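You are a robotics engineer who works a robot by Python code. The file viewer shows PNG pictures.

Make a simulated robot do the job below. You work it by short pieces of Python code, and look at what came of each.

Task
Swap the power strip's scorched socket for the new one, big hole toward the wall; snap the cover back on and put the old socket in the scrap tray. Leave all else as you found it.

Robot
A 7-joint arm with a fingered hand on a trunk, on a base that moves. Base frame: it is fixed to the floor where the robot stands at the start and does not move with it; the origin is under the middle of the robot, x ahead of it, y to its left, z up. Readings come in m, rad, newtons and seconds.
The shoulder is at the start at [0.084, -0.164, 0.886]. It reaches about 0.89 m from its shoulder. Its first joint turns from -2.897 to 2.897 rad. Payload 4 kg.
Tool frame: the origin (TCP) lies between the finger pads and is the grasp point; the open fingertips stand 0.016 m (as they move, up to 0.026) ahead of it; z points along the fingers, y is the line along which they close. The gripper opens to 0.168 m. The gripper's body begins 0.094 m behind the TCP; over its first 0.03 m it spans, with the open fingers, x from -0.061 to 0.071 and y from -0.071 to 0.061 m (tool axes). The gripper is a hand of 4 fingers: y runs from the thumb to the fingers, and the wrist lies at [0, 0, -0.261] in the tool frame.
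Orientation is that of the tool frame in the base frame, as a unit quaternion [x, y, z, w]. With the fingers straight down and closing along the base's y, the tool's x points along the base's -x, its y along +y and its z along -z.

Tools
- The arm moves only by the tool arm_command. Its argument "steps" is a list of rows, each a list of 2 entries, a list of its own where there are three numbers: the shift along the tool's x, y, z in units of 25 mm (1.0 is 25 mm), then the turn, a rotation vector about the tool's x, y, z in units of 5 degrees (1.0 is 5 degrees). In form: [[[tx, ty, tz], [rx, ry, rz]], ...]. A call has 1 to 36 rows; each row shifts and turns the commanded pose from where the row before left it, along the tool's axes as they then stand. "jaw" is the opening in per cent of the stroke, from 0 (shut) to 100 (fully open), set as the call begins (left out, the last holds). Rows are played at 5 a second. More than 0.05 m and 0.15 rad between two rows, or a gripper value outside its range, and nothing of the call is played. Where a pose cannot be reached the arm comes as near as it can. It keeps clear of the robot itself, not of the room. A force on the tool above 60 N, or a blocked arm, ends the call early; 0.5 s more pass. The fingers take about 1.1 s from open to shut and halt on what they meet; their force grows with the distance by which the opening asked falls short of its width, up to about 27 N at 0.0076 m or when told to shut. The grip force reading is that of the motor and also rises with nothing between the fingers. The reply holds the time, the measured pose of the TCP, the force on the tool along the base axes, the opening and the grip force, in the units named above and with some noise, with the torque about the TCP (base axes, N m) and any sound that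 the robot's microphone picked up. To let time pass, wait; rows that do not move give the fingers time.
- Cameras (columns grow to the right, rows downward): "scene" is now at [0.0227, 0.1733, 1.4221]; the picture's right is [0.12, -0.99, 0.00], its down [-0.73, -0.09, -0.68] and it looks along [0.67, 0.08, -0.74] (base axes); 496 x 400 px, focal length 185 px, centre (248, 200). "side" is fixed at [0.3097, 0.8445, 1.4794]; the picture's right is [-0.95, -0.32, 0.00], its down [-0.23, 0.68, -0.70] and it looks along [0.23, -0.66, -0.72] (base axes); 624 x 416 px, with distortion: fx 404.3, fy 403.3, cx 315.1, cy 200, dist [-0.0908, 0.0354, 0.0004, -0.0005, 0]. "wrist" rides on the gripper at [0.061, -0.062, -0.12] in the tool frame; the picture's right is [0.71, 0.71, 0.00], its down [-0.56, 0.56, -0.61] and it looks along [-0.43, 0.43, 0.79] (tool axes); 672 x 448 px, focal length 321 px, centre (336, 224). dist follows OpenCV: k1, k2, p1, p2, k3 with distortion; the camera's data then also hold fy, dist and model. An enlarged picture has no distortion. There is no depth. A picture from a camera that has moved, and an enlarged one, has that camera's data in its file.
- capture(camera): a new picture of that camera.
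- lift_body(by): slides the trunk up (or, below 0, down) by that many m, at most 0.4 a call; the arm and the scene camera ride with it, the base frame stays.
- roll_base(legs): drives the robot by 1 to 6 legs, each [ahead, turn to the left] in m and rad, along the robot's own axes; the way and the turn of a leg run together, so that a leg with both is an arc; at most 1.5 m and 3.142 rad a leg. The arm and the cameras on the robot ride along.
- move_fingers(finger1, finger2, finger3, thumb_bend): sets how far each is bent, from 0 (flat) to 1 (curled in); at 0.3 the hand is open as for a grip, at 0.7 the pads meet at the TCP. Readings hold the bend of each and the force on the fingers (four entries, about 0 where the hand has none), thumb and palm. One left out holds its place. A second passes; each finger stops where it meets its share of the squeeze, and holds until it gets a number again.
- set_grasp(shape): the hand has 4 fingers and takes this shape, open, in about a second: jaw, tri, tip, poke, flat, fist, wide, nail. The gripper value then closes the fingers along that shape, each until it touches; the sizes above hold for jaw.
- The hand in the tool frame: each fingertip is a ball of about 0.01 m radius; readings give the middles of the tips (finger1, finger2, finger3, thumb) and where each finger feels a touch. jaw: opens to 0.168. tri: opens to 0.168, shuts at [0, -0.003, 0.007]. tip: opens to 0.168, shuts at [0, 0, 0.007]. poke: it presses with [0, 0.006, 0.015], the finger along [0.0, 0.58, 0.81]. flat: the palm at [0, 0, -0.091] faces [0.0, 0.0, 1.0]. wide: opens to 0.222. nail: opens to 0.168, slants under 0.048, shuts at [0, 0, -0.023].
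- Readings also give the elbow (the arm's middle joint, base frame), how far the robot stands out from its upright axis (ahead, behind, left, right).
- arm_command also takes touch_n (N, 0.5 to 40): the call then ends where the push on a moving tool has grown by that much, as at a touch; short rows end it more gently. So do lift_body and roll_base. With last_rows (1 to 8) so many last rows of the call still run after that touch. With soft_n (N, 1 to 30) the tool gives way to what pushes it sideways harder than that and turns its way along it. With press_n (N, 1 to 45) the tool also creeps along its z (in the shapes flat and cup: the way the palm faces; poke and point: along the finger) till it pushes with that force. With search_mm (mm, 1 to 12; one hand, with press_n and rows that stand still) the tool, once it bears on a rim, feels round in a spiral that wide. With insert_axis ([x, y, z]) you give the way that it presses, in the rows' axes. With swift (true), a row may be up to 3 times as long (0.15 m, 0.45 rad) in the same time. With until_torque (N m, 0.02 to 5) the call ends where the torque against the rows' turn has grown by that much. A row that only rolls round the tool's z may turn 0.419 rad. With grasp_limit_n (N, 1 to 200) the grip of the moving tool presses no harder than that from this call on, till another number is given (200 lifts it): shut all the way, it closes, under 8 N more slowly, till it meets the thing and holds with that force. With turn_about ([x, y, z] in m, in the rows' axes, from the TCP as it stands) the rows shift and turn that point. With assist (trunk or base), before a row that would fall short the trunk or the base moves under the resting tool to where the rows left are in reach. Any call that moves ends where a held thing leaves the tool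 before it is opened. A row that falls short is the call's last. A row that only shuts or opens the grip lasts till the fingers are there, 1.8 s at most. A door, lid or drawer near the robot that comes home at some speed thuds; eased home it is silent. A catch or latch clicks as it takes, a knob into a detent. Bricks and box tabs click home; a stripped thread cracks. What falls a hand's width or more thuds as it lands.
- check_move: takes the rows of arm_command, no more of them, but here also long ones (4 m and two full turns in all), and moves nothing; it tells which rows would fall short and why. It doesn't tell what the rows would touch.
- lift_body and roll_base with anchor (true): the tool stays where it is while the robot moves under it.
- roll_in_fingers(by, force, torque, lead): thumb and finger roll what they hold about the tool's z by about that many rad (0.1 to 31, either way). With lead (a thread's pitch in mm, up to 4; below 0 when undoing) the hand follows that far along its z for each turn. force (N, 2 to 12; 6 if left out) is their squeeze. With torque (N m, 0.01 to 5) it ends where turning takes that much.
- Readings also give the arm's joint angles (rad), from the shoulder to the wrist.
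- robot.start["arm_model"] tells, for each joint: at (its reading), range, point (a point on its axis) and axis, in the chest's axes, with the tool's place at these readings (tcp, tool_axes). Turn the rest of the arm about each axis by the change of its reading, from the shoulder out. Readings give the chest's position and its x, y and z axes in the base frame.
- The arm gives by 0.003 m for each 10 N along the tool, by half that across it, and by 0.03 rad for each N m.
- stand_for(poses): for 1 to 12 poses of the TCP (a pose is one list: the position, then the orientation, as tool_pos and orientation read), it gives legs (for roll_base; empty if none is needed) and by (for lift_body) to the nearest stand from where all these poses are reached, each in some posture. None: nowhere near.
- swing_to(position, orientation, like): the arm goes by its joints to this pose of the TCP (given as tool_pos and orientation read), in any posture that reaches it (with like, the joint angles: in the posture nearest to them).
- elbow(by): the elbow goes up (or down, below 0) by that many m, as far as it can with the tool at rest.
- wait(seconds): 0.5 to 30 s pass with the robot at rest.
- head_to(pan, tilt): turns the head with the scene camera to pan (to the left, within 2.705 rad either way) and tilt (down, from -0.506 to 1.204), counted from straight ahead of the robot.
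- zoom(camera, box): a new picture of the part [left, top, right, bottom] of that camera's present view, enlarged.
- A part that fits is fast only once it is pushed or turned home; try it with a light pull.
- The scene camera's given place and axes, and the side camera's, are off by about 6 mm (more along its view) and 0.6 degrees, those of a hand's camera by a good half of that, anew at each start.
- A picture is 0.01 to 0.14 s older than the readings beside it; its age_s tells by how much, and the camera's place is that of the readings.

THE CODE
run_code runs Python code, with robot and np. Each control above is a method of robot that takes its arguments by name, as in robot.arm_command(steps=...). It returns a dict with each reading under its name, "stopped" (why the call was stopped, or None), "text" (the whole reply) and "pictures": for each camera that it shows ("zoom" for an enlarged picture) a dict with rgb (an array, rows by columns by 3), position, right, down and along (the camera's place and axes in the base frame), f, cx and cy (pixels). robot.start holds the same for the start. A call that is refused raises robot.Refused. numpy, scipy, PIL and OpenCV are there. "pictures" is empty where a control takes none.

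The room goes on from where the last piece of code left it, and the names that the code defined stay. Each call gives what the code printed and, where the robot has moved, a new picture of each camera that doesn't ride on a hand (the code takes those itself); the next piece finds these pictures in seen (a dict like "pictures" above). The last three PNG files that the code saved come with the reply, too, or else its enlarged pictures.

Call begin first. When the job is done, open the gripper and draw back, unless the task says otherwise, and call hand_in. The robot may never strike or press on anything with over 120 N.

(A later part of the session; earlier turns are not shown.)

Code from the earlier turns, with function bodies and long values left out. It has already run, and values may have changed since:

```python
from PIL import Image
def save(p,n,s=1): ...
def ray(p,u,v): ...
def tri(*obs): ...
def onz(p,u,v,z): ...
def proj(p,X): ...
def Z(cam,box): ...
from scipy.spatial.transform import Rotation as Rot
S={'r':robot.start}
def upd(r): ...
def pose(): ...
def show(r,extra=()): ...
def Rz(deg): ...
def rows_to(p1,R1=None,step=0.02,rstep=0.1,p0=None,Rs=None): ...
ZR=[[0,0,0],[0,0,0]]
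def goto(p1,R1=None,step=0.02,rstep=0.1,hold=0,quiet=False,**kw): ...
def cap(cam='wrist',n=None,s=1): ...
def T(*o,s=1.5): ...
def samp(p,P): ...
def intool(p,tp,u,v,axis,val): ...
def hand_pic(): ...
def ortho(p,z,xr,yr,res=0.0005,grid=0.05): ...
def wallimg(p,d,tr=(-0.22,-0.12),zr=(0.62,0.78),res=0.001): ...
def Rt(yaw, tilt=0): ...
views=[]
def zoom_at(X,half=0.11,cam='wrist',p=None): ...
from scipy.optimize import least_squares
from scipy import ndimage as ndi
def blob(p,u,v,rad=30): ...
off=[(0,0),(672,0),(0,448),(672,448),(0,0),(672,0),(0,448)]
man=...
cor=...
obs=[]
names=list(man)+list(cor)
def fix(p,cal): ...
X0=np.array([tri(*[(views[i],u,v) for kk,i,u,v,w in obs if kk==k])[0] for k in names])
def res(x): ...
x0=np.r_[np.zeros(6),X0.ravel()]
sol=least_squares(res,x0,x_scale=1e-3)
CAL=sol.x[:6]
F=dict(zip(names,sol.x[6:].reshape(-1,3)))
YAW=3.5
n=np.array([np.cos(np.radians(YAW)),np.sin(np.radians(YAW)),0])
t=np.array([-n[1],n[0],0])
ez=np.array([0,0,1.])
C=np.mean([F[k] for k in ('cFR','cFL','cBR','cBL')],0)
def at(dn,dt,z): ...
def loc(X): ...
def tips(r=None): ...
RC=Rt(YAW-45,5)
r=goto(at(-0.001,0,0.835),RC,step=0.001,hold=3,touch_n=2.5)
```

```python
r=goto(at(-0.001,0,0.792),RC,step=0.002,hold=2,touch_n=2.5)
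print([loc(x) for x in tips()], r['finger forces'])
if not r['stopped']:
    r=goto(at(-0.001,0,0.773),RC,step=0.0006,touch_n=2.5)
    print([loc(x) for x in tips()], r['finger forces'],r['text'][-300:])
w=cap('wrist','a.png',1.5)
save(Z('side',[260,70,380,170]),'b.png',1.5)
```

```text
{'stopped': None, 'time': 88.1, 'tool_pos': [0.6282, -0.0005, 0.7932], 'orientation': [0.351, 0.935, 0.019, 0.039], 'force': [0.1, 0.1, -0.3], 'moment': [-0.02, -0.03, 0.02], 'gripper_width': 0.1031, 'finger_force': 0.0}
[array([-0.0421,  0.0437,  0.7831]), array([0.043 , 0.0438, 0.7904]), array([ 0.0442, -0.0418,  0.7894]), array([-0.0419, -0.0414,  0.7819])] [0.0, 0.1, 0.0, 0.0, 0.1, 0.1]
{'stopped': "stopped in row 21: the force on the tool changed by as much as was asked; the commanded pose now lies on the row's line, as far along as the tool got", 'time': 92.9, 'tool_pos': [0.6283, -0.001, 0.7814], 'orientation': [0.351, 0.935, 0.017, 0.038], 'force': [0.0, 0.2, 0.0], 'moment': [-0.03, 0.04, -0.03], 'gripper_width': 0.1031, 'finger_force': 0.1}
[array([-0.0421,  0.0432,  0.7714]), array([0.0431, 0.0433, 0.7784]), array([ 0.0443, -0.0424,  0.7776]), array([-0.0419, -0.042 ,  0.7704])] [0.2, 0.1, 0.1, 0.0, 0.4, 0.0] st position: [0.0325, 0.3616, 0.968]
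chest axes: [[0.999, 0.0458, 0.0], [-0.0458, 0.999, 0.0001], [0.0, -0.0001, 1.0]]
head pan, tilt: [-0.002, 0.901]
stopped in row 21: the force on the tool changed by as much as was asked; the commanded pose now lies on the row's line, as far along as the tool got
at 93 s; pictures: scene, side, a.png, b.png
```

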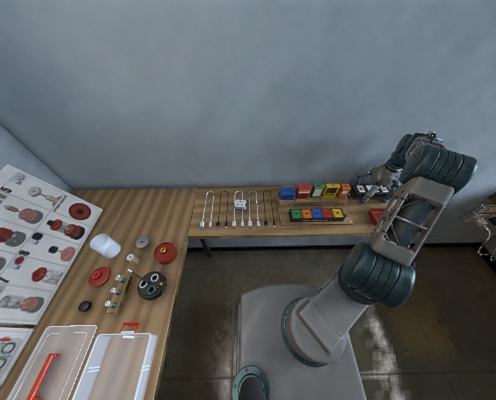

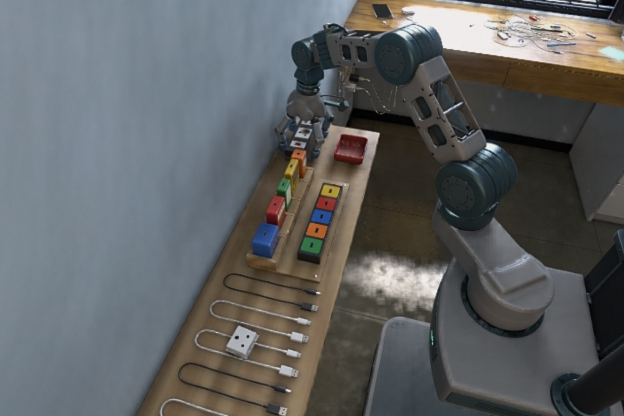

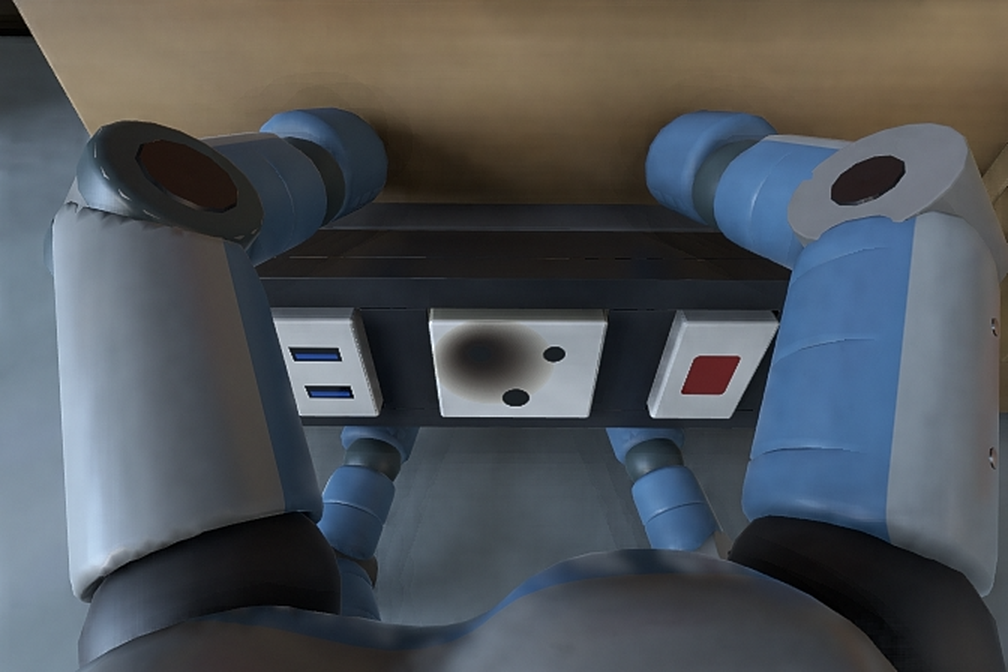

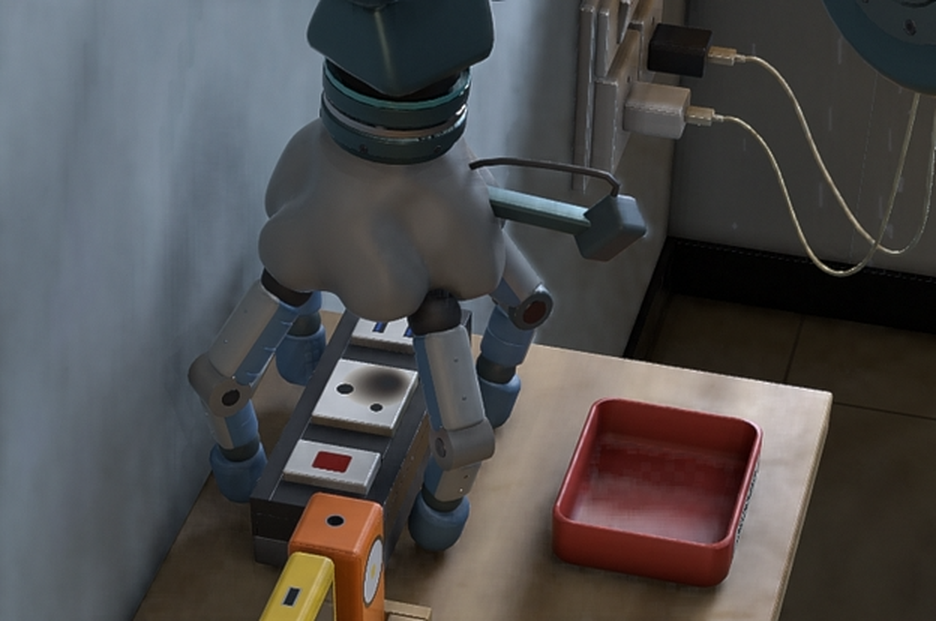

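```python
TZ=0.7605
def res2(x):
    X=x[6:].reshape(-1,3)
    return np.r_[res(x),[(X[names.index(k)][2]-TZ-o)/0.0003 for k,o in (('bFR',0.0005),('bFL',0.0005),('tab',-0.001))]]
sol=least_squares(res2,sol.x,x_scale=1e-3); print('rms',np.sqrt(np.mean(sol.fun**2)))
CAL=sol.x[:6]; print(CAL.round(4))
F=dict(zip(names,sol.x[6:].reshape(-1,3)))
for k in names: print(k,loc(F[k]))
r=goto(at(-0.001,0,0.7955),RC,step=0.004,hold=2)
r=goto(at(-0.001,0,0.7955),RC,step=0.004,hold=2)
r=upd(robot.arm_command(steps=[ZR]*6,jaw=0,grasp_limit_n=200)); print(r['text'])
print([loc(x) for x in tips()])
w=cap('wrist','a.png',1.5); w['tool']=pose(); w_grip0=w
save(Z('side',[260,70,380,170]),'b.png',1.5)
```

```text
rms 1.0350176412940002
[-0.0052 -0.0014  0.0089 -0.0013 -0.0006 -0.0023]
big [ 9.400e-03 -3.000e-04  8.001e-01]
small [-0.0079  0.009   0.8001]
sw [-1.000e-04  5.100e-02  7.998e-01]
uF [-0.0071 -0.0517  0.8001]
uB [ 0.0076 -0.0517  0.8   ]
cFR [-0.0285 -0.0786  0.7967]
cFL [-0.0286  0.0784  0.7964]
cBR [ 0.0285 -0.0787  0.7962]
cBL [0.0281 0.0791 0.7956]
bFR [-0.0285 -0.0774  0.761 ]
bFL [-0.0289  0.0777  0.7609]
mFR [-0.0277 -0.0793  0.7741]
tab [ 0.0671 -0.1113  0.7593]
{'stopped': None, 'time': 94.2, 'tool_pos': [0.6271, -0.0032, 0.7949], 'orientation': [0.355, 0.934, 0.02, 0.043], 'force': [0.5, 0.2, -0.5], 'moment': [0.03, -0.03, -0.02], 'gripper_width': 0.1021, 'finger_force': 0.2}
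{'stopped': None, 'time': 94.9, 'tool_pos': [0.6263, -0.0028, 0.7957], 'orientation': [0.355, 0.934, 0.017, 0.037], 'force': [-0.2, -0.1, -0.7], 'moment': [-0.01, 0.0, -0.01], 'gripper_width': 0.1021, 'finger_force': 0.0}
time: 97.4
tool_pos: [0.6275, -0.0027, 0.7954]
orientation: [0.355, 0.934, 0.017, 0.038]
force: [0.2, -0.1, 0.2]
mean force: [0.21, 0.04, 0.01]
moment: [-0.01, 0.02, 0.02]
gripper_width: 0.0805
finger_force: 26.9
shape: jaw
bend: [0.52, 0.5, 0.5, 0.51]
finger forces: [23.3, 24.5, 26.0, 0.0, 27.3, 0.0]
fingertips: [[0.0477, 0.0008, 0.0056], [-0.0001, 0.0519, 0.0073], [-0.0516, -0.0001, 0.0067], [-0.0004, -0.047, 0.0059]]
touch: [[0.0429, 0.0044, 0.0071], [0.0039, 0.0486, 0.0061], [-0.048, -0.0036, 0.0059], [-0.0038, -0.0433, 0.006]]
joint angles: [0.92, -0.325, 0.707, 1.302, -0.099, 1.063, -1.306]
elbow: [0.3674, 0.1358, 1.1439]
joints allow a turn about the tool's z of: [4.363, -1.745]
trunk travel left (down, up): [-0.452, 0.138]
robot x, y, heading: [0.0348, 0.3625, 0.045]
stands out: [0.646, 0.262, 0.267, 0.462]
chest position: [0.0328, 0.3614, 0.968]
chest axes: [[0.999, 0.0458, -0.0003], [-0.0458, 0.999, 0.0003], [0.0003, -0.0002, 1.0]]
head pan, tilt: [-0.002, 0.901]
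[array([-0.0334,  0.0336,  0.7871]), array([0.0365, 0.0358, 0.7912]), array([ 0.0359, -0.0374,  0.7918]), array([-0.0333, -0.0342,  0.7868])]
at 97 s; pictures: scene, side, a.png, b.png
```

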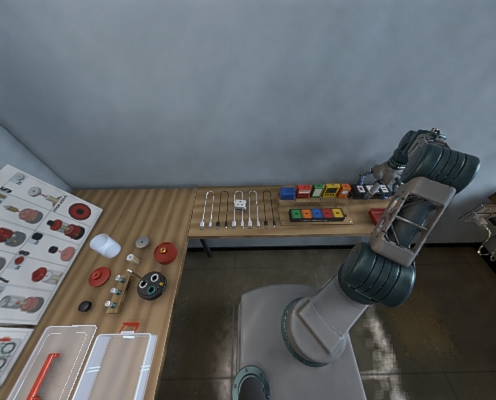

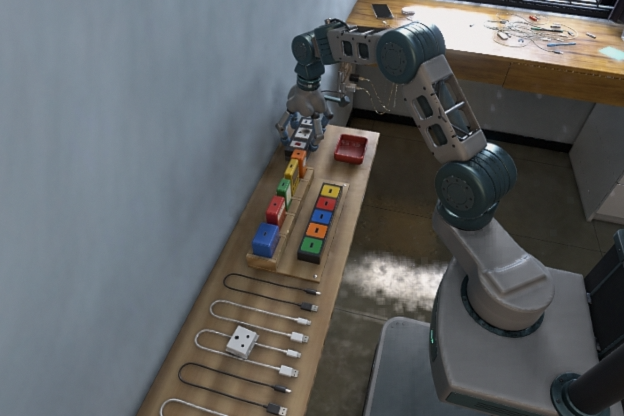

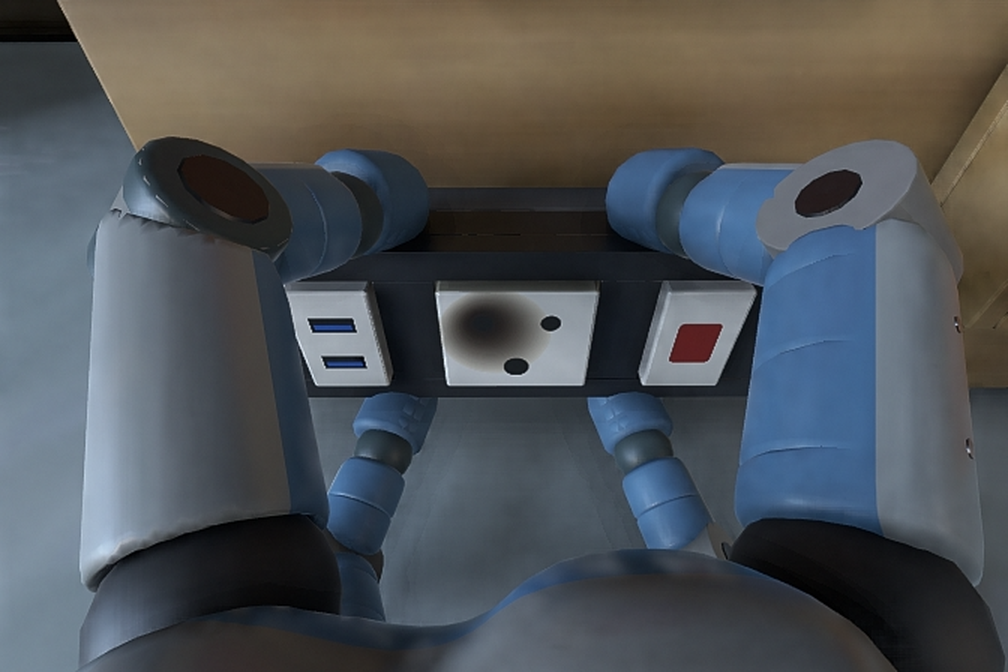

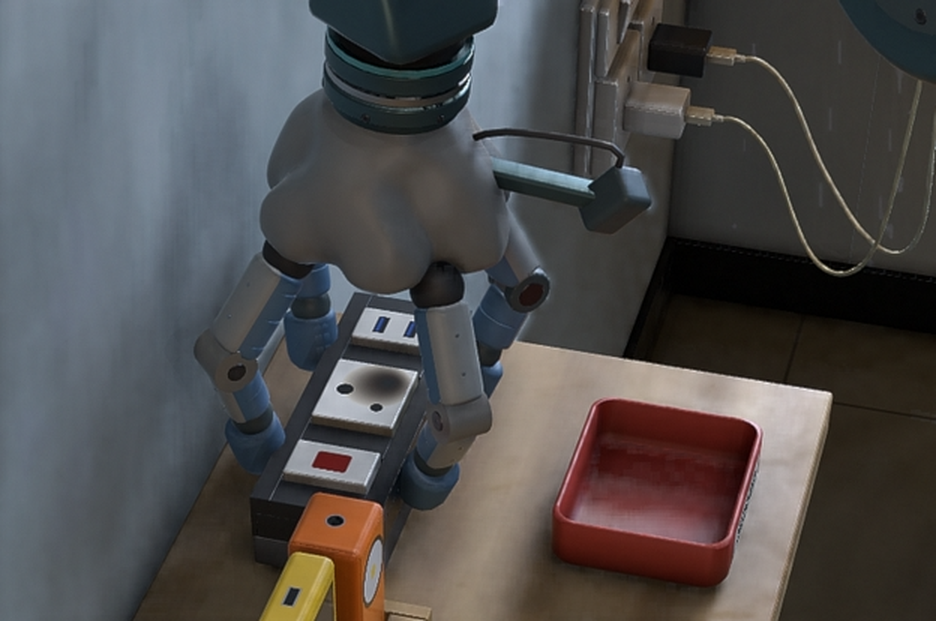

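```python
G_cover=pose()
def move(d,nrows=1,hold=0,**kw):
    R=pose()[1]
    rows=[[(R.inv().apply(np.array(d,float)/nrows)/0.025).tolist(),[0,0,0]]]*nrows+[ZR]*hold
    return upd(robot.arm_command(steps=rows,**kw))
def line(r):
    snd=[l for l in r['text'].split('\n') if 'sound' in l or 'hear' in l or 'click' in l or 'thud' in l]
    f=np.array(r.get('mean force',r['force']))
    print(loc(r['tool_pos']),'F(n,t,z)',np.round([f@n,f@t,f[2]],1),'M',r['moment'],'w',r['gripper_width'],r['finger forces'],r['stopped'],snd)
for i in range(6):
    r=move([0,0,0.002],2,2); line(r)
    if r['stopped'] or abs(r['force'][2])>40: break
w=cap('wrist','a.png',1.5)
save(Z('side',[260,70,380,170]),'b.png',1.5)
```

```text
[-9.000e-04  7.000e-04  7.978e-01] F(n,t,z) [-0.3 -0.6 -1.3] M [0.02, 0.01, 0.01] w 0.0805 [24.3, 25.2, 26.6, 0.0, 28.4, 0.0] None ['heard: pop']
[-1.100e-03 -4.000e-04  8.005e-01] F(n,t,z) [-0.4 -0.3 -0.5] M [0.01, 0.0, 0.03] w 0.0804 [24.4, 25.6, 26.8, 0.0, 28.3, 0.0] None []
[-7.000e-04  7.000e-04  8.019e-01] F(n,t,z) [ 0.1 -0.2 -0.3] M [0.0, 0.03, 0.01] w 0.0805 [24.5, 25.8, 27.4, 0.0, 28.8, 0.0] None []
[-6.000e-04  1.100e-03  8.037e-01] F(n,t,z) [-0.4 -0.7 -0.6] M [-0.01, -0.03, -0.02] w 0.0804 [24.8, 26.1, 27.2, 0.0, 28.6, 0.0] None []
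[-1.600e-03  1.000e-04  8.056e-01] F(n,t,z) [-0.2  0.2 -0.2] M [0.0, 0.0, 0.02] w 0.0805 [25.6, 27.1, 28.3, 0.0, 29.7, 0.1] None []
[ 1.000e-04 -0.000e+00  8.085e-01] F(n,t,z) [ 0.1 -0.1 -0.5] M [-0.01, -0.01, 0.03] w 0.0805 [26.5, 28.2, 28.2, 0.0, 30.0, 0.0] None []
at 105 s; pictures: scene, side, a.png, b.png
```

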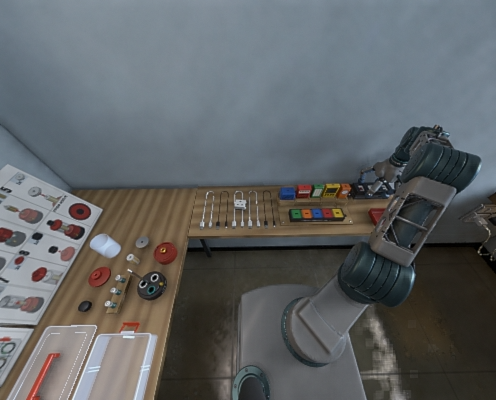

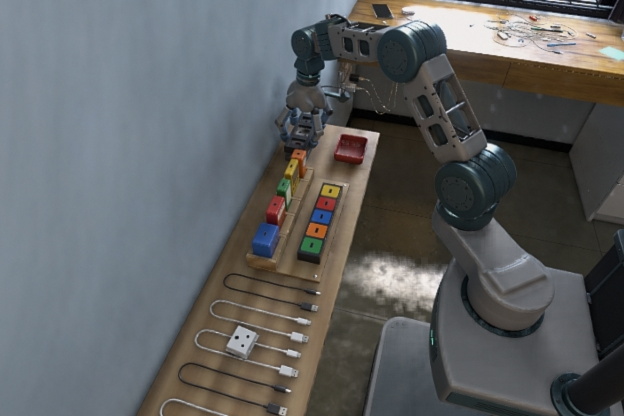

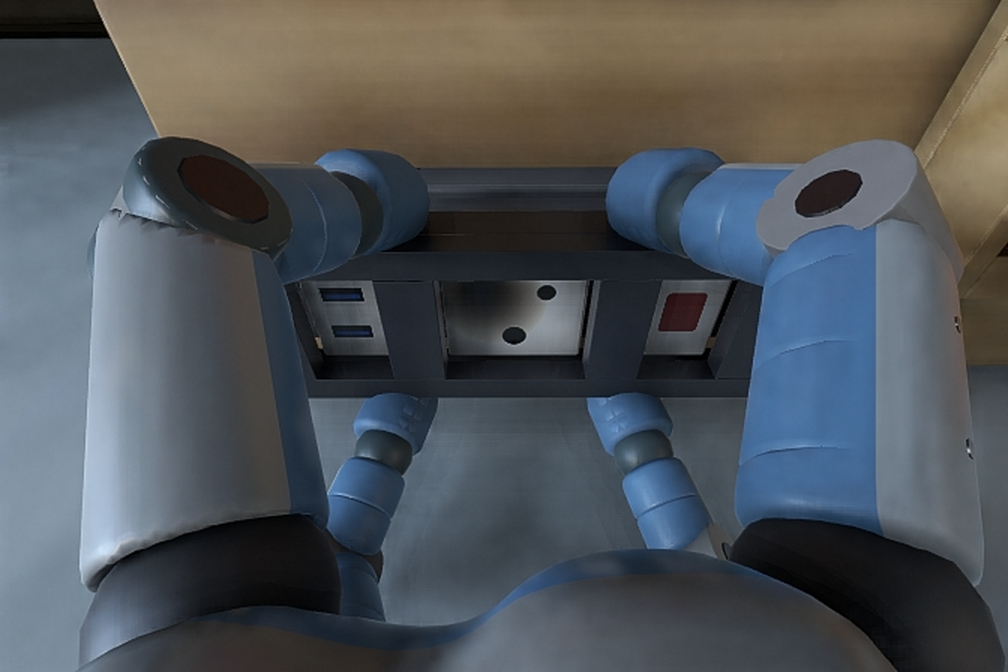

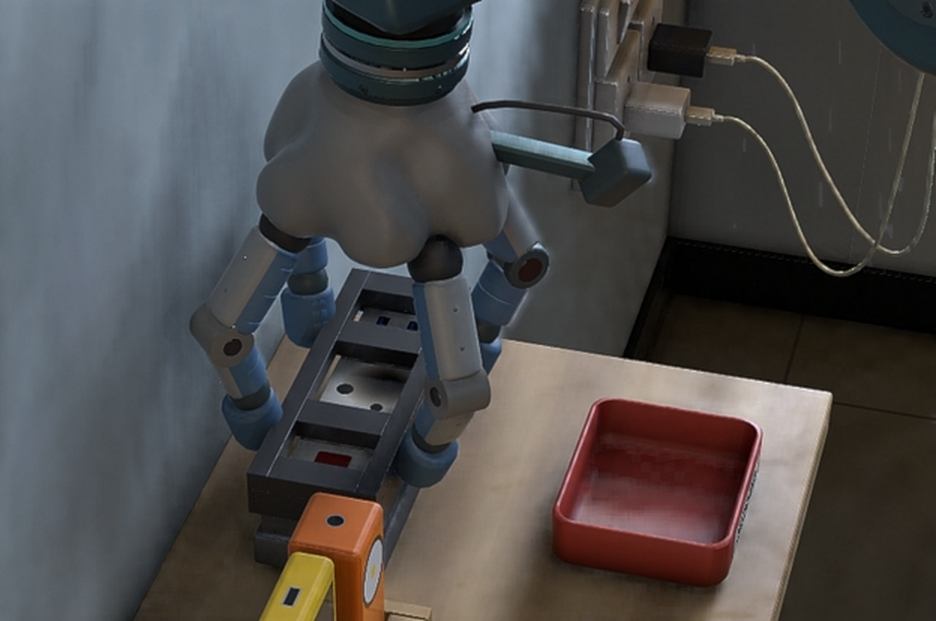

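```python
r=move([0,0,0.03],10,1); line(r)
r=goto(at(-0.03,0,0.87),RC,step=0.012)
r=goto(at(-0.10,0,0.94),RC,step=0.02,hold=1)
w=cap('wrist'); 
save(Z('side',[275,105,345,175]),'b.png',1.5)
P_b=np.array([0.49,0.885,0.93])
print(robot.check_move(steps=rows_to(P_b,RC,step=0.03))['text'][:300])
r=goto(P_b,RC,step=0.03,hold=2)
w=cap('wrist','a.png',1.5); w['tool']=pose(); wb1=w
print(r['joint angles'],r['elbow'],r['finger forces'])
```

```text
[-3.000e-04  8.000e-04  8.394e-01] F(n,t,z) [ 1.   0.3 -0.9] M [-0.01, 0.0, 0.0] w 0.0804 [27.2, 28.1, 27.5, 0.0, 28.6, 0.1] None []
{'stopped': None, 'time': 109.2, 'tool_pos': [0.5999, -0.0035, 0.8683], 'orientation': [0.355, 0.934, 0.017, 0.039], 'force': [0.4, 0.0, -0.3], 'moment': [-0.03, 0.03, 0.0], 'gripper_width': 0.0804, 'finger_force': 26.7}
{'stopped': None, 'time': 111.1, 'tool_pos': [0.5281, -0.0103, 0.9391], 'orientation': [0.355, 0.934, 0.017, 0.039], 'force': [0.5, -0.1, 0.1], 'moment': [-0.02, 0.01, 0.03], 'gripper_width': 0.0804, 'finger_force': 26.8}
every row is in reach
fingertips at the last pose, as now bent (base frame): [[0.451, 0.919, 0.926], [0.521, 0.926, 0.932], [0.525, 0.853, 0.932], [0.456, 0.852, 0.926]]
{'stopped': None, 'time': 119.6, 'tool_pos': [0.4858, 0.8878, 0.9344], 'orientation': [0.351, 0.935, 0.019, 0.039], 'force': [1.0, -0.2, -0.9], 'moment': [-0.01, 0.0, 0.03], 'gripper_width': 0.0798, 'finger_force': 27.1}
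[-0.408, -0.609, 0.962, 0.356, -0.335, 1.787, 0.538] [0.3547, 0.641, 1.0861] [29.0, 30.0, 27.4, 0.0, 28.4, 0.1]
at 120 s; pictures: scene, side, b.png, a.png
```

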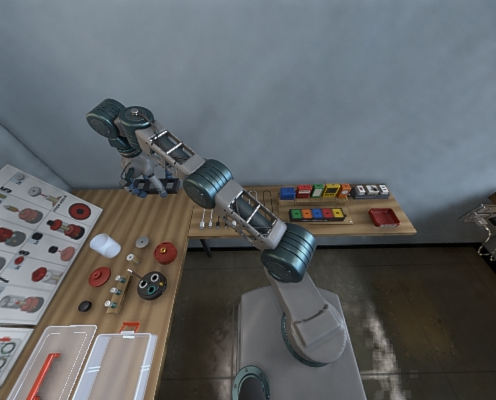

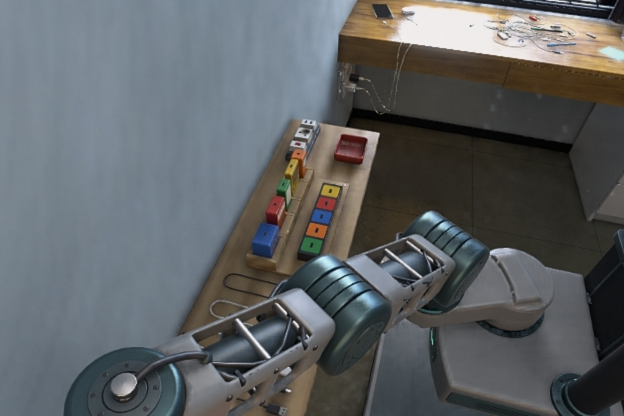

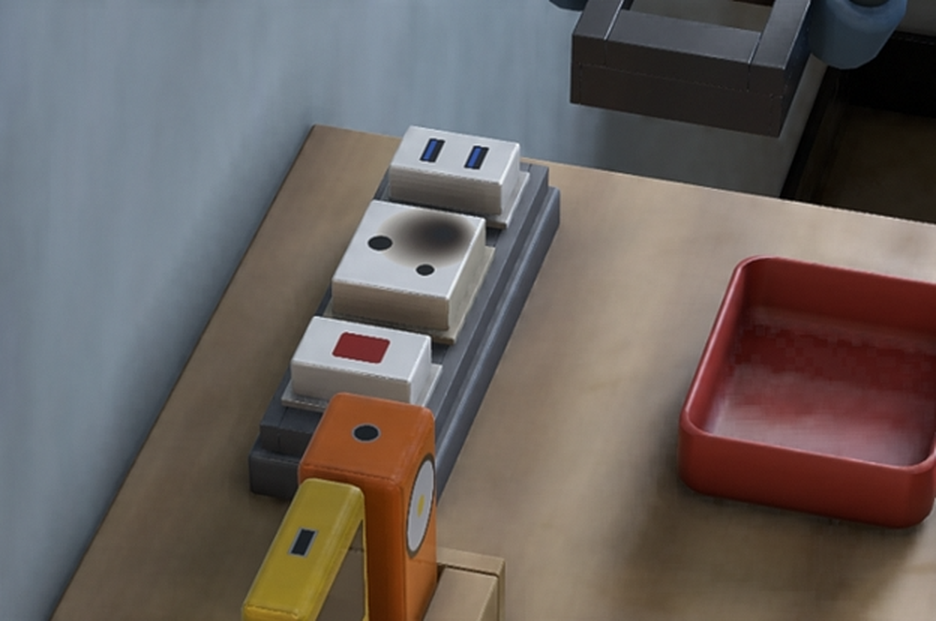

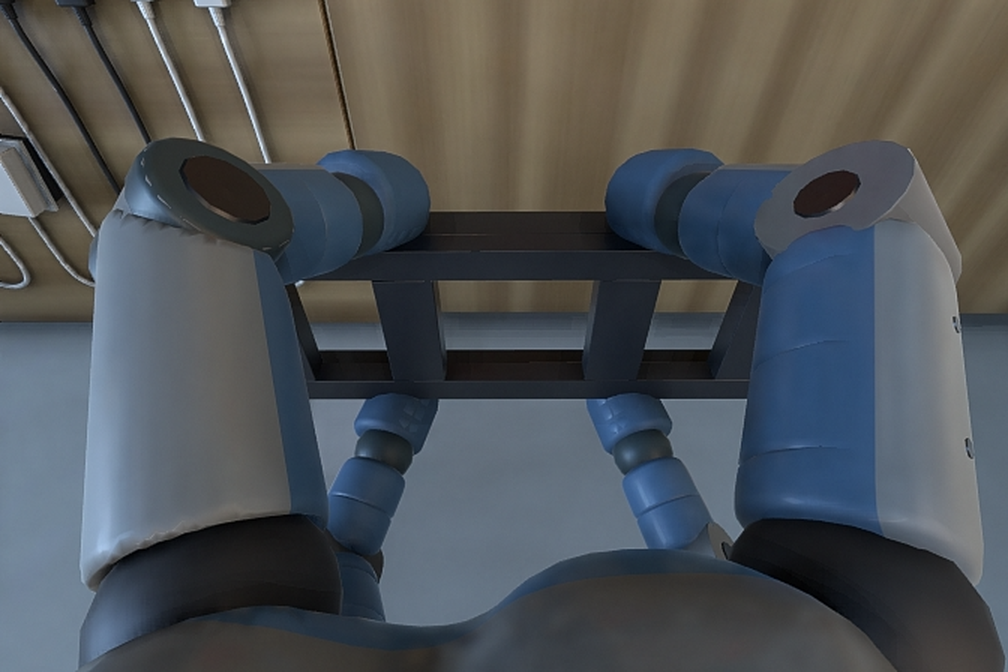

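```python
r=goto([0.487,0.885,0.80],RC,step=0.012,hold=1)
r=goto([0.487,0.885,0.765],RC,step=0.001,touch_n=2.5); line(r)
print(tips().round(4))
w=cap('wrist','a.png',1.5)
save(zoom_at([0.487,0.885,0.79],0.16,'scene'),'b.png',1.5)
```

```text
{'stopped': None, 'time': 122.7, 'tool_pos': [0.4865, 0.8853, 0.8001], 'orientation': [0.354, 0.934, 0.018, 0.04], 'force': [-0.3, -0.9, -0.3], 'moment': [-0.01, 0.0, 0.01], 'gripper_width': 0.0798, 'finger_force': 26.7}
{'stopped': "stopped in row 21: the force on the tool changed by as much as was asked; the commanded pose now lies on the row's line, as far along as the tool got", 'time': 127.5, 'tool_pos': [0.4876, 0.8846, 0.7803], 'orientation': [0.356, 0.934, 0.019, 0.039], 'force': [0.8, 0.1, 1.3], 'moment': [0.0, 0.05, 0.02], 'gripper_width': 0.0797, 'finger_force': 27.4}
[-0.0863  0.8934  0.7803] F(n,t,z) [0.8 0.1 1.3] M [0.0, 0.05, 0.02] w 0.0797 [30.2, 30.7, 27.6, 0.1, 29.1, 0.0] stopped in row 21: the force on the tool changed by as much as was asked; the commanded pose now lies on the row's line, as far along as the tool got []
[[0.453  0.9164 0.7721]
 [0.5224 0.9222 0.7774]
 [0.5265 0.8502 0.7767]
 [0.4579 0.8503 0.7714]]
at 127 s; pictures: scene, side, a.png, b.png
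```

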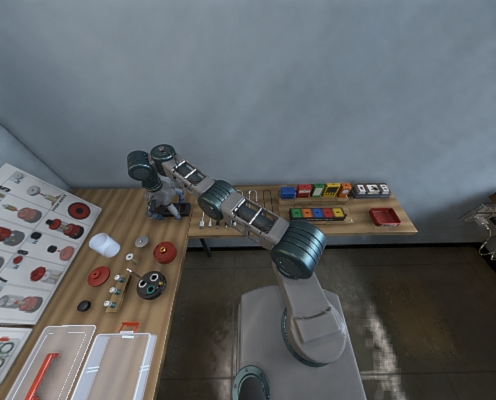

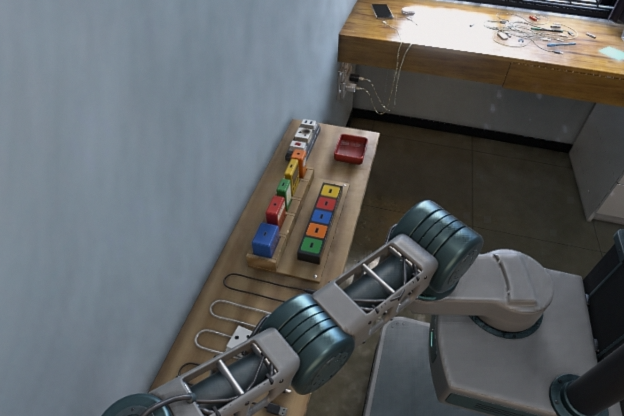

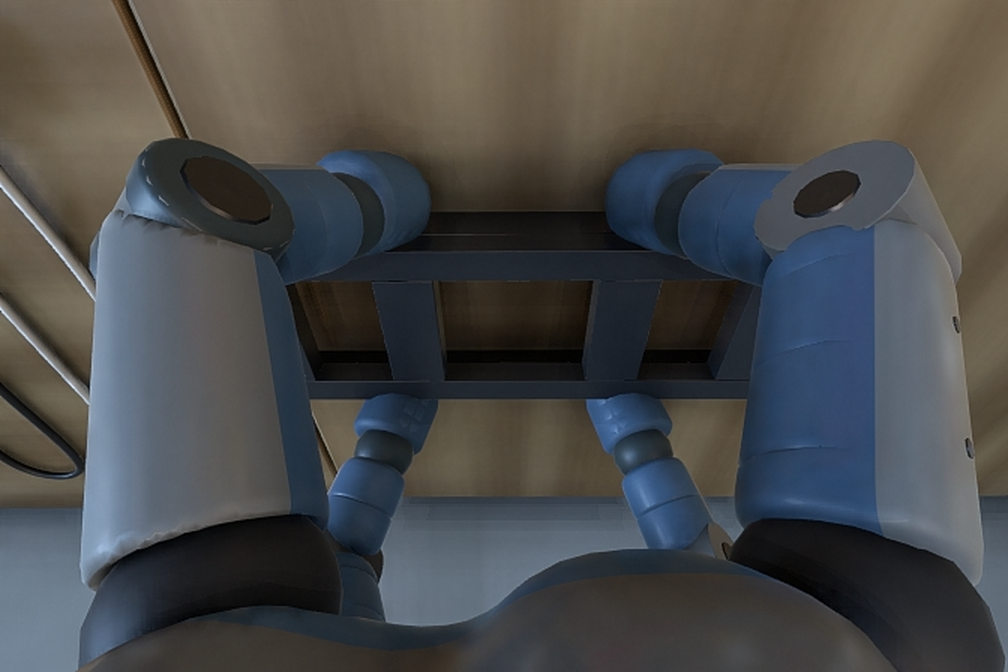

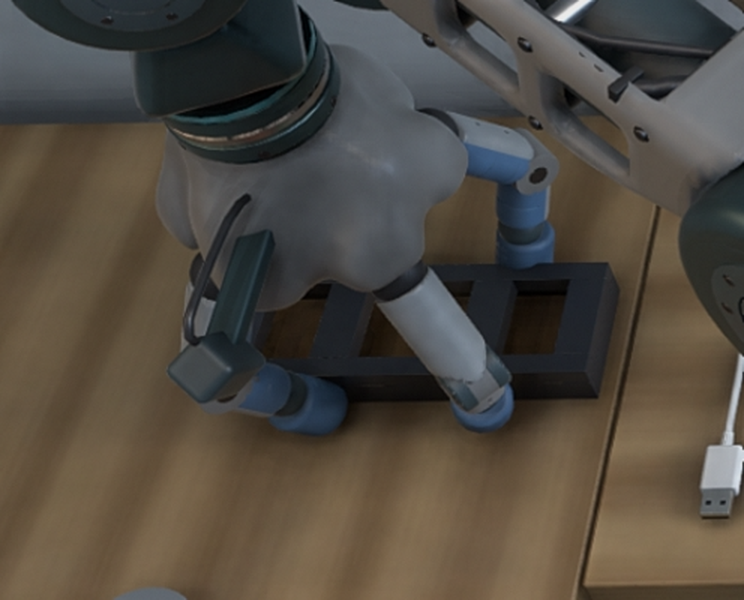

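```python
P_cover=pose()
r=move([0,0,0.0005],1,0)
r=upd(robot.arm_command(steps=[ZR]*5,jaw=61)); line(r)
w=cap('wrist'); w['tool']=pose(); w_rel=w
r=move([0,0,0.04],8,0); line(r)
r=goto([0.47,0.86,0.89],RC,hold=2,jaw=100)
w2_=cap('wrist')
Image.fromarray(np.hstack([w['rgb'],w2_['rgb']])).save('a.png')
NS=np.array([0.535,0.588,0.785])
nv=[]
for p,Rr in [([0.49,0.59,0.88],Rt(YAW-45)),([0.51,0.62,0.86],Rt(YAW-90)),([0.51,0.56,0.86],Rt(YAW)),([0.50,0.59,0.83],Rt(YAW-45,12))]:
    r=goto(p,Rr,hold=3,quiet=True)
    if r['stopped']: show(r); break
    z=zoom_at(NS,0.06); z['tool']=pose(); nv.append(z)
Image.fromarray(np.vstack([np.hstack([v['rgb'] for v in nv[:2]]),np.hstack([v['rgb'] for v in nv[2:4]])])).save('b.png')
```

```text
[-0.0876  0.892   0.781 ] F(n,t,z) [-0.1 -0.2  0.4] M [-0.1, 0.11, -0.01] w 0.1027 [0.1, 0.0, 0.1, 0.1, 1.5, 0.0] None []
[-0.0875  0.8913  0.8208] F(n,t,z) [-0.6 -0.3 -0.1] M [-0.01, 0.01, 0.0] w 0.1028 [0.1, 0.0, 0.0, 0.0, 0.1, 0.1] None []
{'stopped': None, 'time': 133.2, 'tool_pos': [0.4709, 0.8606, 0.891], 'orientation': [0.355, 0.934, 0.02, 0.04], 'force': [-0.1, 0.8, -0.8], 'moment': [0.0, 0.0, -0.02], 'gripper_width': 0.1668, 'finger_force': 0.0}
at 146 s; pictures: scene, side, a.png, b.png
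```

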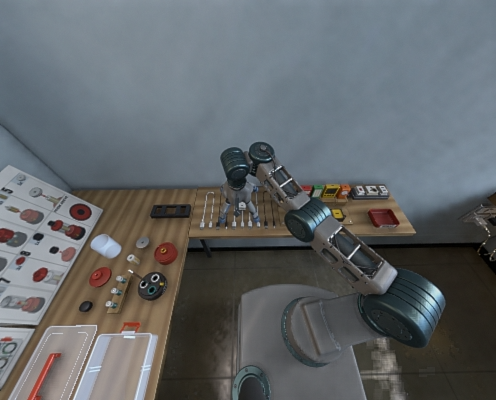

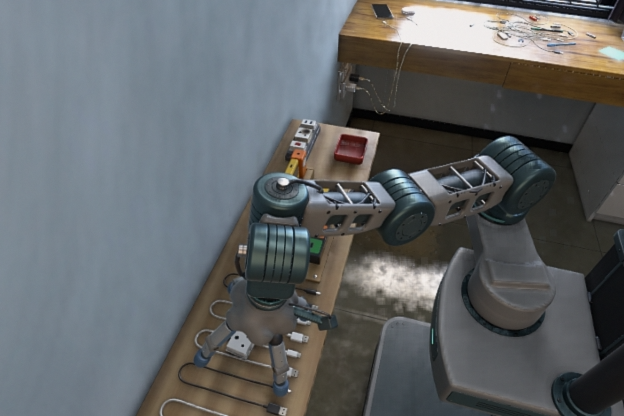

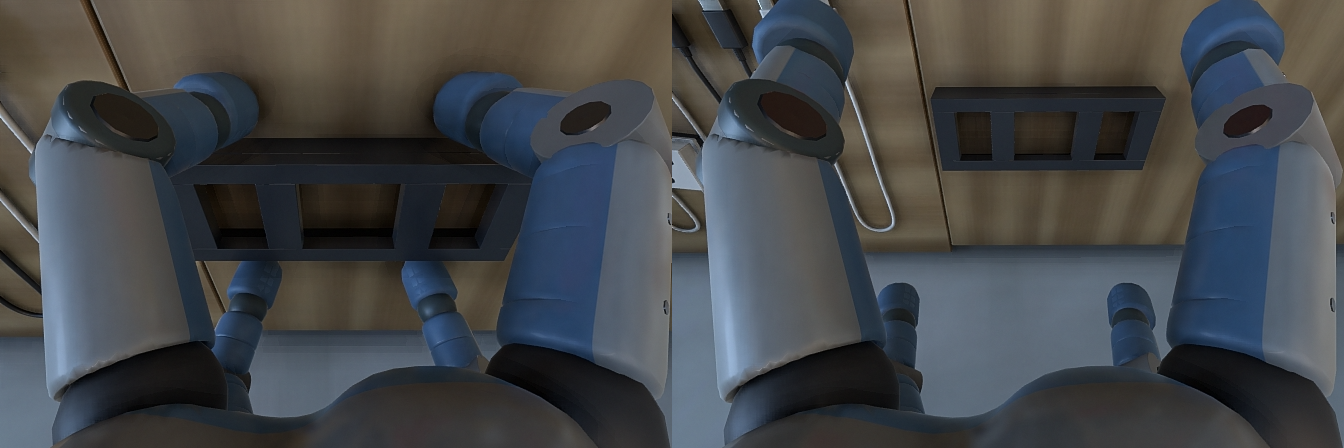

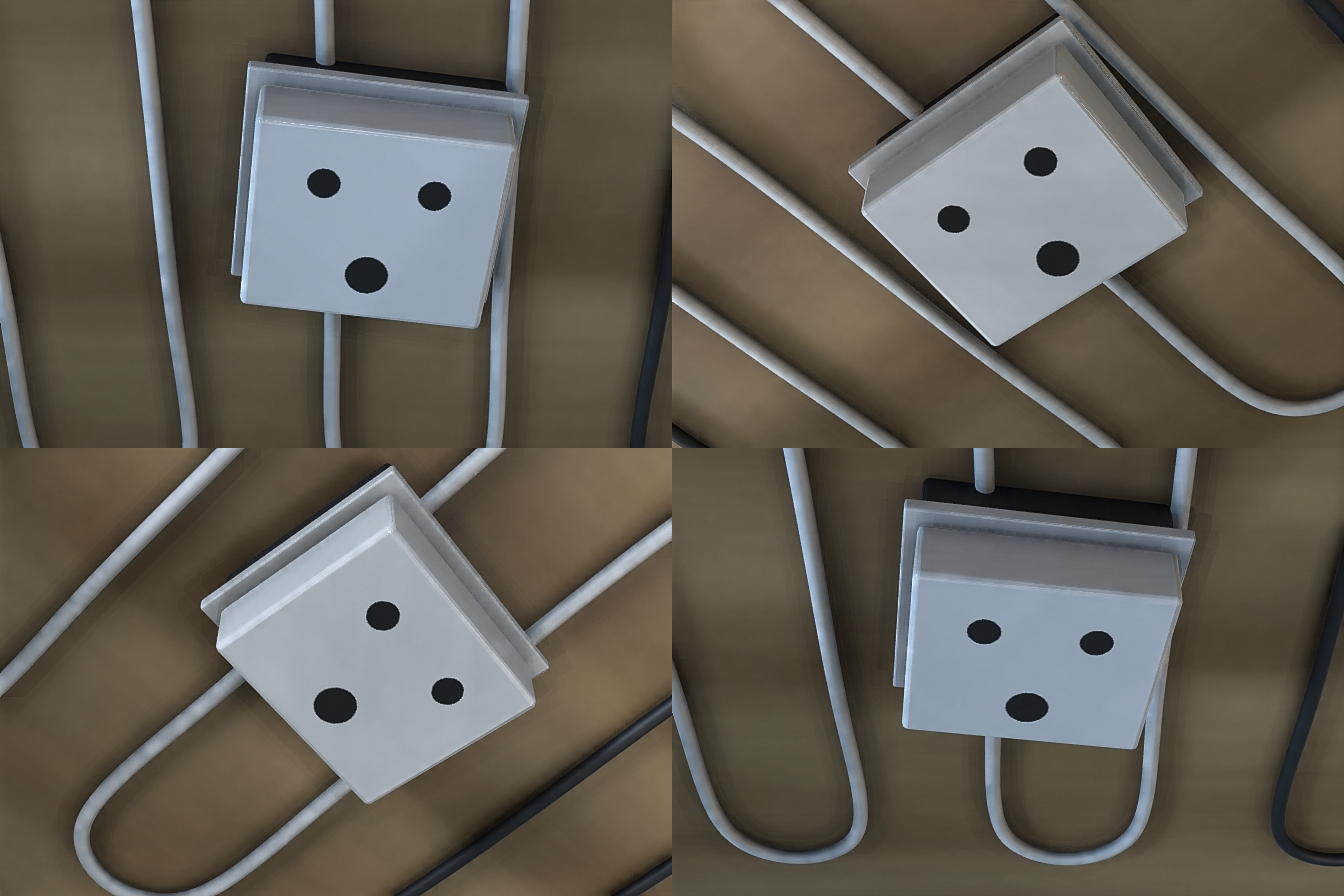

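```python
nvf=[fix(v,CAL) for v in nv]
def TT(vs,L,bl=False):
    o=[]
    for i,q in enumerate(L):
        if q is None: continue
        u,v=q[0]-off[i][0],q[1]-off[i][1]
        if bl: u,v,_=blob(vs[i],u,v,rad=40)
        o.append((vs[i],u+.5,v+.5))
    return tri(*o)
N={}
N['big']=TT(nvf,[(366,275),(1057,258),(335,705),(1026,707)],1)
N['sR']=TT(nvf,[(323,183),(953,219),(382,615),(984,631)],1)
N['sL']=TT(nvf,[(434,196),(1040,161),(447,691),(1096,643)],1)
N['FR']=TT(nvf,[(257,120),(862,212),(389,528),(913,577)])
N['FL']=TT(nvf,[(515,148),(1058,76),(535,706),(1181,598)])
N['BL']=TT(nvf,[(477,328),(1187,231),(367,804),(1137,749)])
N['BR']=TT(nvf,[(240,302),(995,347),(217,647),(902,727)])
N['flFR']=TT(nvf,[(248,66),(848,172),(396,469),(904,507)])
N['flFL']=TT(nvf,[(529,99),(1063,19),(549,667),(1195,539)])
N['bodyFR']=TT(nvf,[(262,85),None,(392,494),(919,527)])
N['footFR']=TT(nvf,[(268,54),(877,140),(388,463),(924,479)])
for k in N: print(k,N[k])
NC=np.mean([N[k][0] for k in ('FR','FL','BL','BR')],0)
e=(N['FL'][0]-N['FR'][0]+N['BL'][0]-N['BR'][0])/2; e2=(N['BL'][0]-N['FL'][0]+N['BR'][0]-N['FR'][0])/2
print(NC,np.linalg.norm(e),np.linalg.norm(e2),np.degrees(np.arctan2(-e[0],e[1])),np.degrees(np.arctan2(e2[1],e2[0])))
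r=goto([0.50,0.58,0.94],Rt(YAW-45),quiet=True)
r=goto(at(-0.09,0,0.94),Rt(YAW-45),step=0.03,quiet=True)
sv=[]
for p,Rr in [(at(-0.06,0,0.89),Rt(YAW-45)),(at(-0.05,0.025,0.89),Rt(YAW-90)),(at(-0.05,-0.03,0.88),Rt(YAW)),(at(-0.06,0,0.84),Rt(YAW-45,15))]:
    r=goto(p,Rr,hold=3,quiet=True)
    if r['stopped']: show(r); break
    z=zoom_at(at(0,0,0.79),0.07); z['tool']=pose(); sv.append(z)
Image.fromarray(np.vstack([np.hstack([v['rgb'] for v in sv[:2]]),np.hstack([v['rgb'] for v in sv[2:4]])])).save('b.png')
```

```text
big (array([0.5418, 0.5882, 0.7836]), [0.0014, 0.0003, 0.0003, 0.001])
sR (array([0.5239, 0.5799, 0.7837]), [0.0014, 0.0003, 0.0003, 0.001])
sL (array([0.5252, 0.5987, 0.7836]), [0.0014, 0.0003, 0.0003, 0.001])
FR (array([0.5129, 0.5686, 0.7834]), [0.0015, 0.0006, 0.0003, 0.001])
FL (array([0.5154, 0.6113, 0.7832]), [0.0015, 0.0004, 0.0002, 0.0013])
BL (array([0.5523, 0.609 , 0.7832]), [0.0014, 0.0004, 0.0004, 0.0008])
BR (array([0.5493, 0.5661, 0.7833]), [0.0013, 0.0001, 0.0004, 0.0011])
flFR (array([0.5094, 0.5663, 0.771 ]), [0.0014, 0.0, 0.0007, 0.001])
flFL (array([0.5129, 0.6143, 0.7704]), [0.0014, 0.0002, 0.0004, 0.001])
bodyFR (array([0.5123, 0.5687, 0.7721]), [0.0013, 0.0006, 0.001])
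footFR (array([0.5126, 0.5688, 0.7587]), [0.0015, 0.0005, 0.0003, 0.0011])
[0.532475 0.58875  0.783275] 0.042888518277040016 0.03672853114405749 -3.6763341795246838 -3.7466253378136
at 163 s; pictures: scene, side, b.png
```

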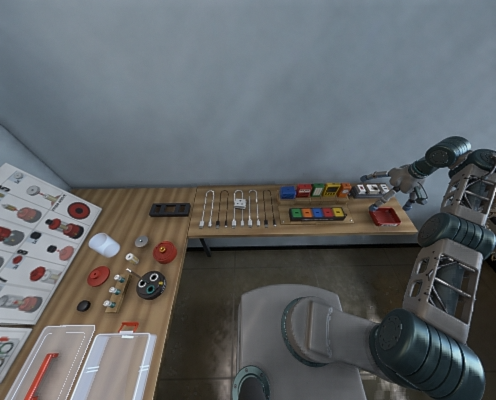

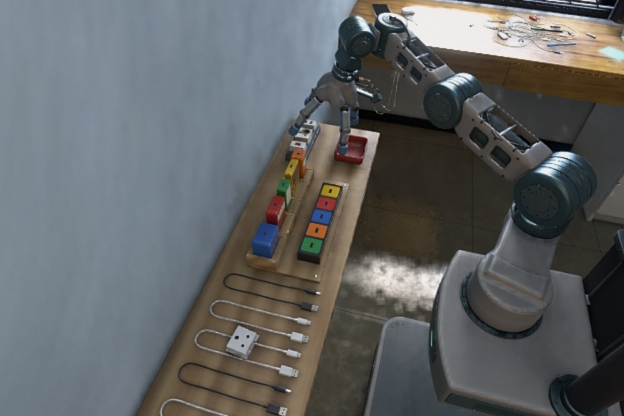

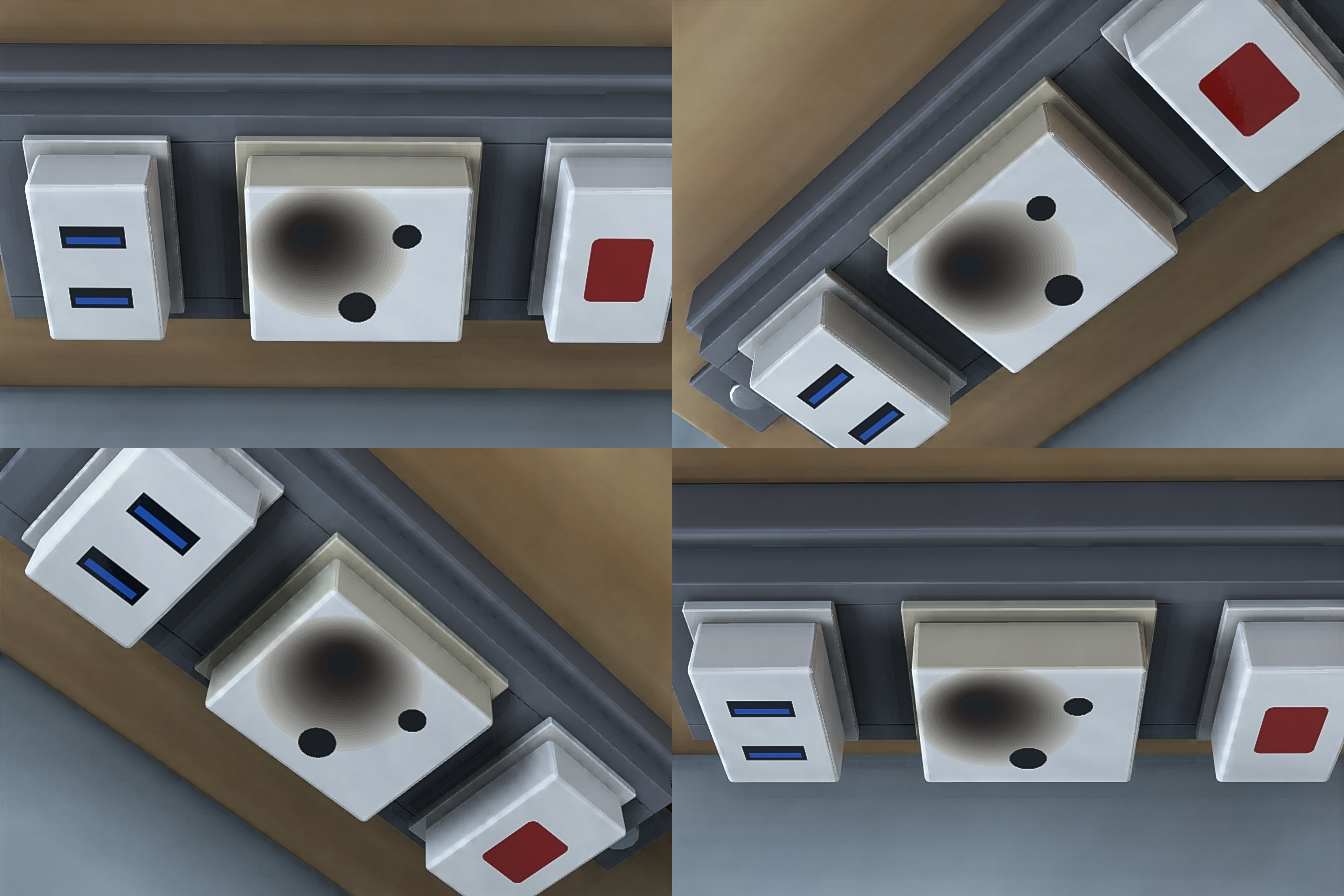

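```python
svf=[fix(v,CAL) for v in sv]
O={}
O['big']=TT(svf,[(357,307),(1064,290),(317,742),(1027,758)],1)
O['FR']=TT(svf,[(246,187),(887,266),(334,591),(914,671)])
O['FL']=TT(svf,[(471,188),(1052,134),(493,723),(1145,671)])
O['BL']=TT(svf,[(462,343),(1178,252),(364,823),(1131,782)])
O['BR']=TT(svf,[(251,341),(1014,374),(204,703),(925,782)])
O['flFR']=TT(svf,[(236,142),(870,234),(337,538),(902,609)])
O['flFL']=TT(svf,[(482,143),(1048,82),(509,691),(1156,609)])
for k in O: print(k,loc(O[k][0]),O[k][1])
OC=np.mean([O[k][0] for k in ('FR','FL','BL','BR')],0); print(loc(OC))
RS=Rt(YAW-45,1.5)
r=goto(at(-0.05,0,0.87),RS,quiet=True,jaw=41)
r=goto(at(-0.025,0,0.83),RS,step=0.01,hold=2); print(r['fingertips'],r['joint angles'],r['stands out'])
save(Z('side',[250,10,390,170]),'a.png',1.8)
upd(robot.head_to(pan=-0.5,tilt=0.7))
save(zoom_at(at(0,0,0.97),0.33,'scene'),'b.png',1.8)
```

```text
big [ 9.000e-03 -6.000e-04  8.007e-01] [0.0005, 0.0013, 0.0007, 0.0006]
FR [-0.0189 -0.0216  0.8005] [0.0005, 0.002, 0.0009, 0.0009]
FL [-0.0188  0.0203  0.8007] [0.0002, 0.0012, 0.0005, 0.0008]
BL [0.0179 0.021  0.8006] [0.0007, 0.0014, 0.0007, 0.0005]
BR [ 0.0181 -0.022   0.8004] [0.0006, 0.0012, 0.0007, 0.0007]
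flFR [-0.0213 -0.0243  0.788 ] [0.0006, 0.0016, 0.0007, 0.0007]
flFL [-0.0214  0.0233  0.7885] [0.0002, 0.0015, 0.0008, 0.0007]
[-4.000e-04 -6.000e-04  8.005e-01]
{'stopped': None, 'time': 165.8, 'tool_pos': [0.6035, -0.0041, 0.83], 'orientation': [0.353, 0.935, 0.004, 0.011], 'force': [0.6, -0.4, -0.5], 'moment': [0.03, 0.0, -0.03], 'gripper_width': 0.0697, 'finger_force': 0.0}
[[0.0438, 0.0001, 0.0056], [0.0002, 0.0439, 0.0061], [-0.0439, -0.0003, 0.0054], [0.0002, -0.0445, 0.0059]] [1.363, -0.777, 1.091, 0.469, -0.944, 1.555, -0.445] [0.623, 0.262, 0.267, 0.464]
at 167 s; pictures: scene, side, a.png, b.png
```

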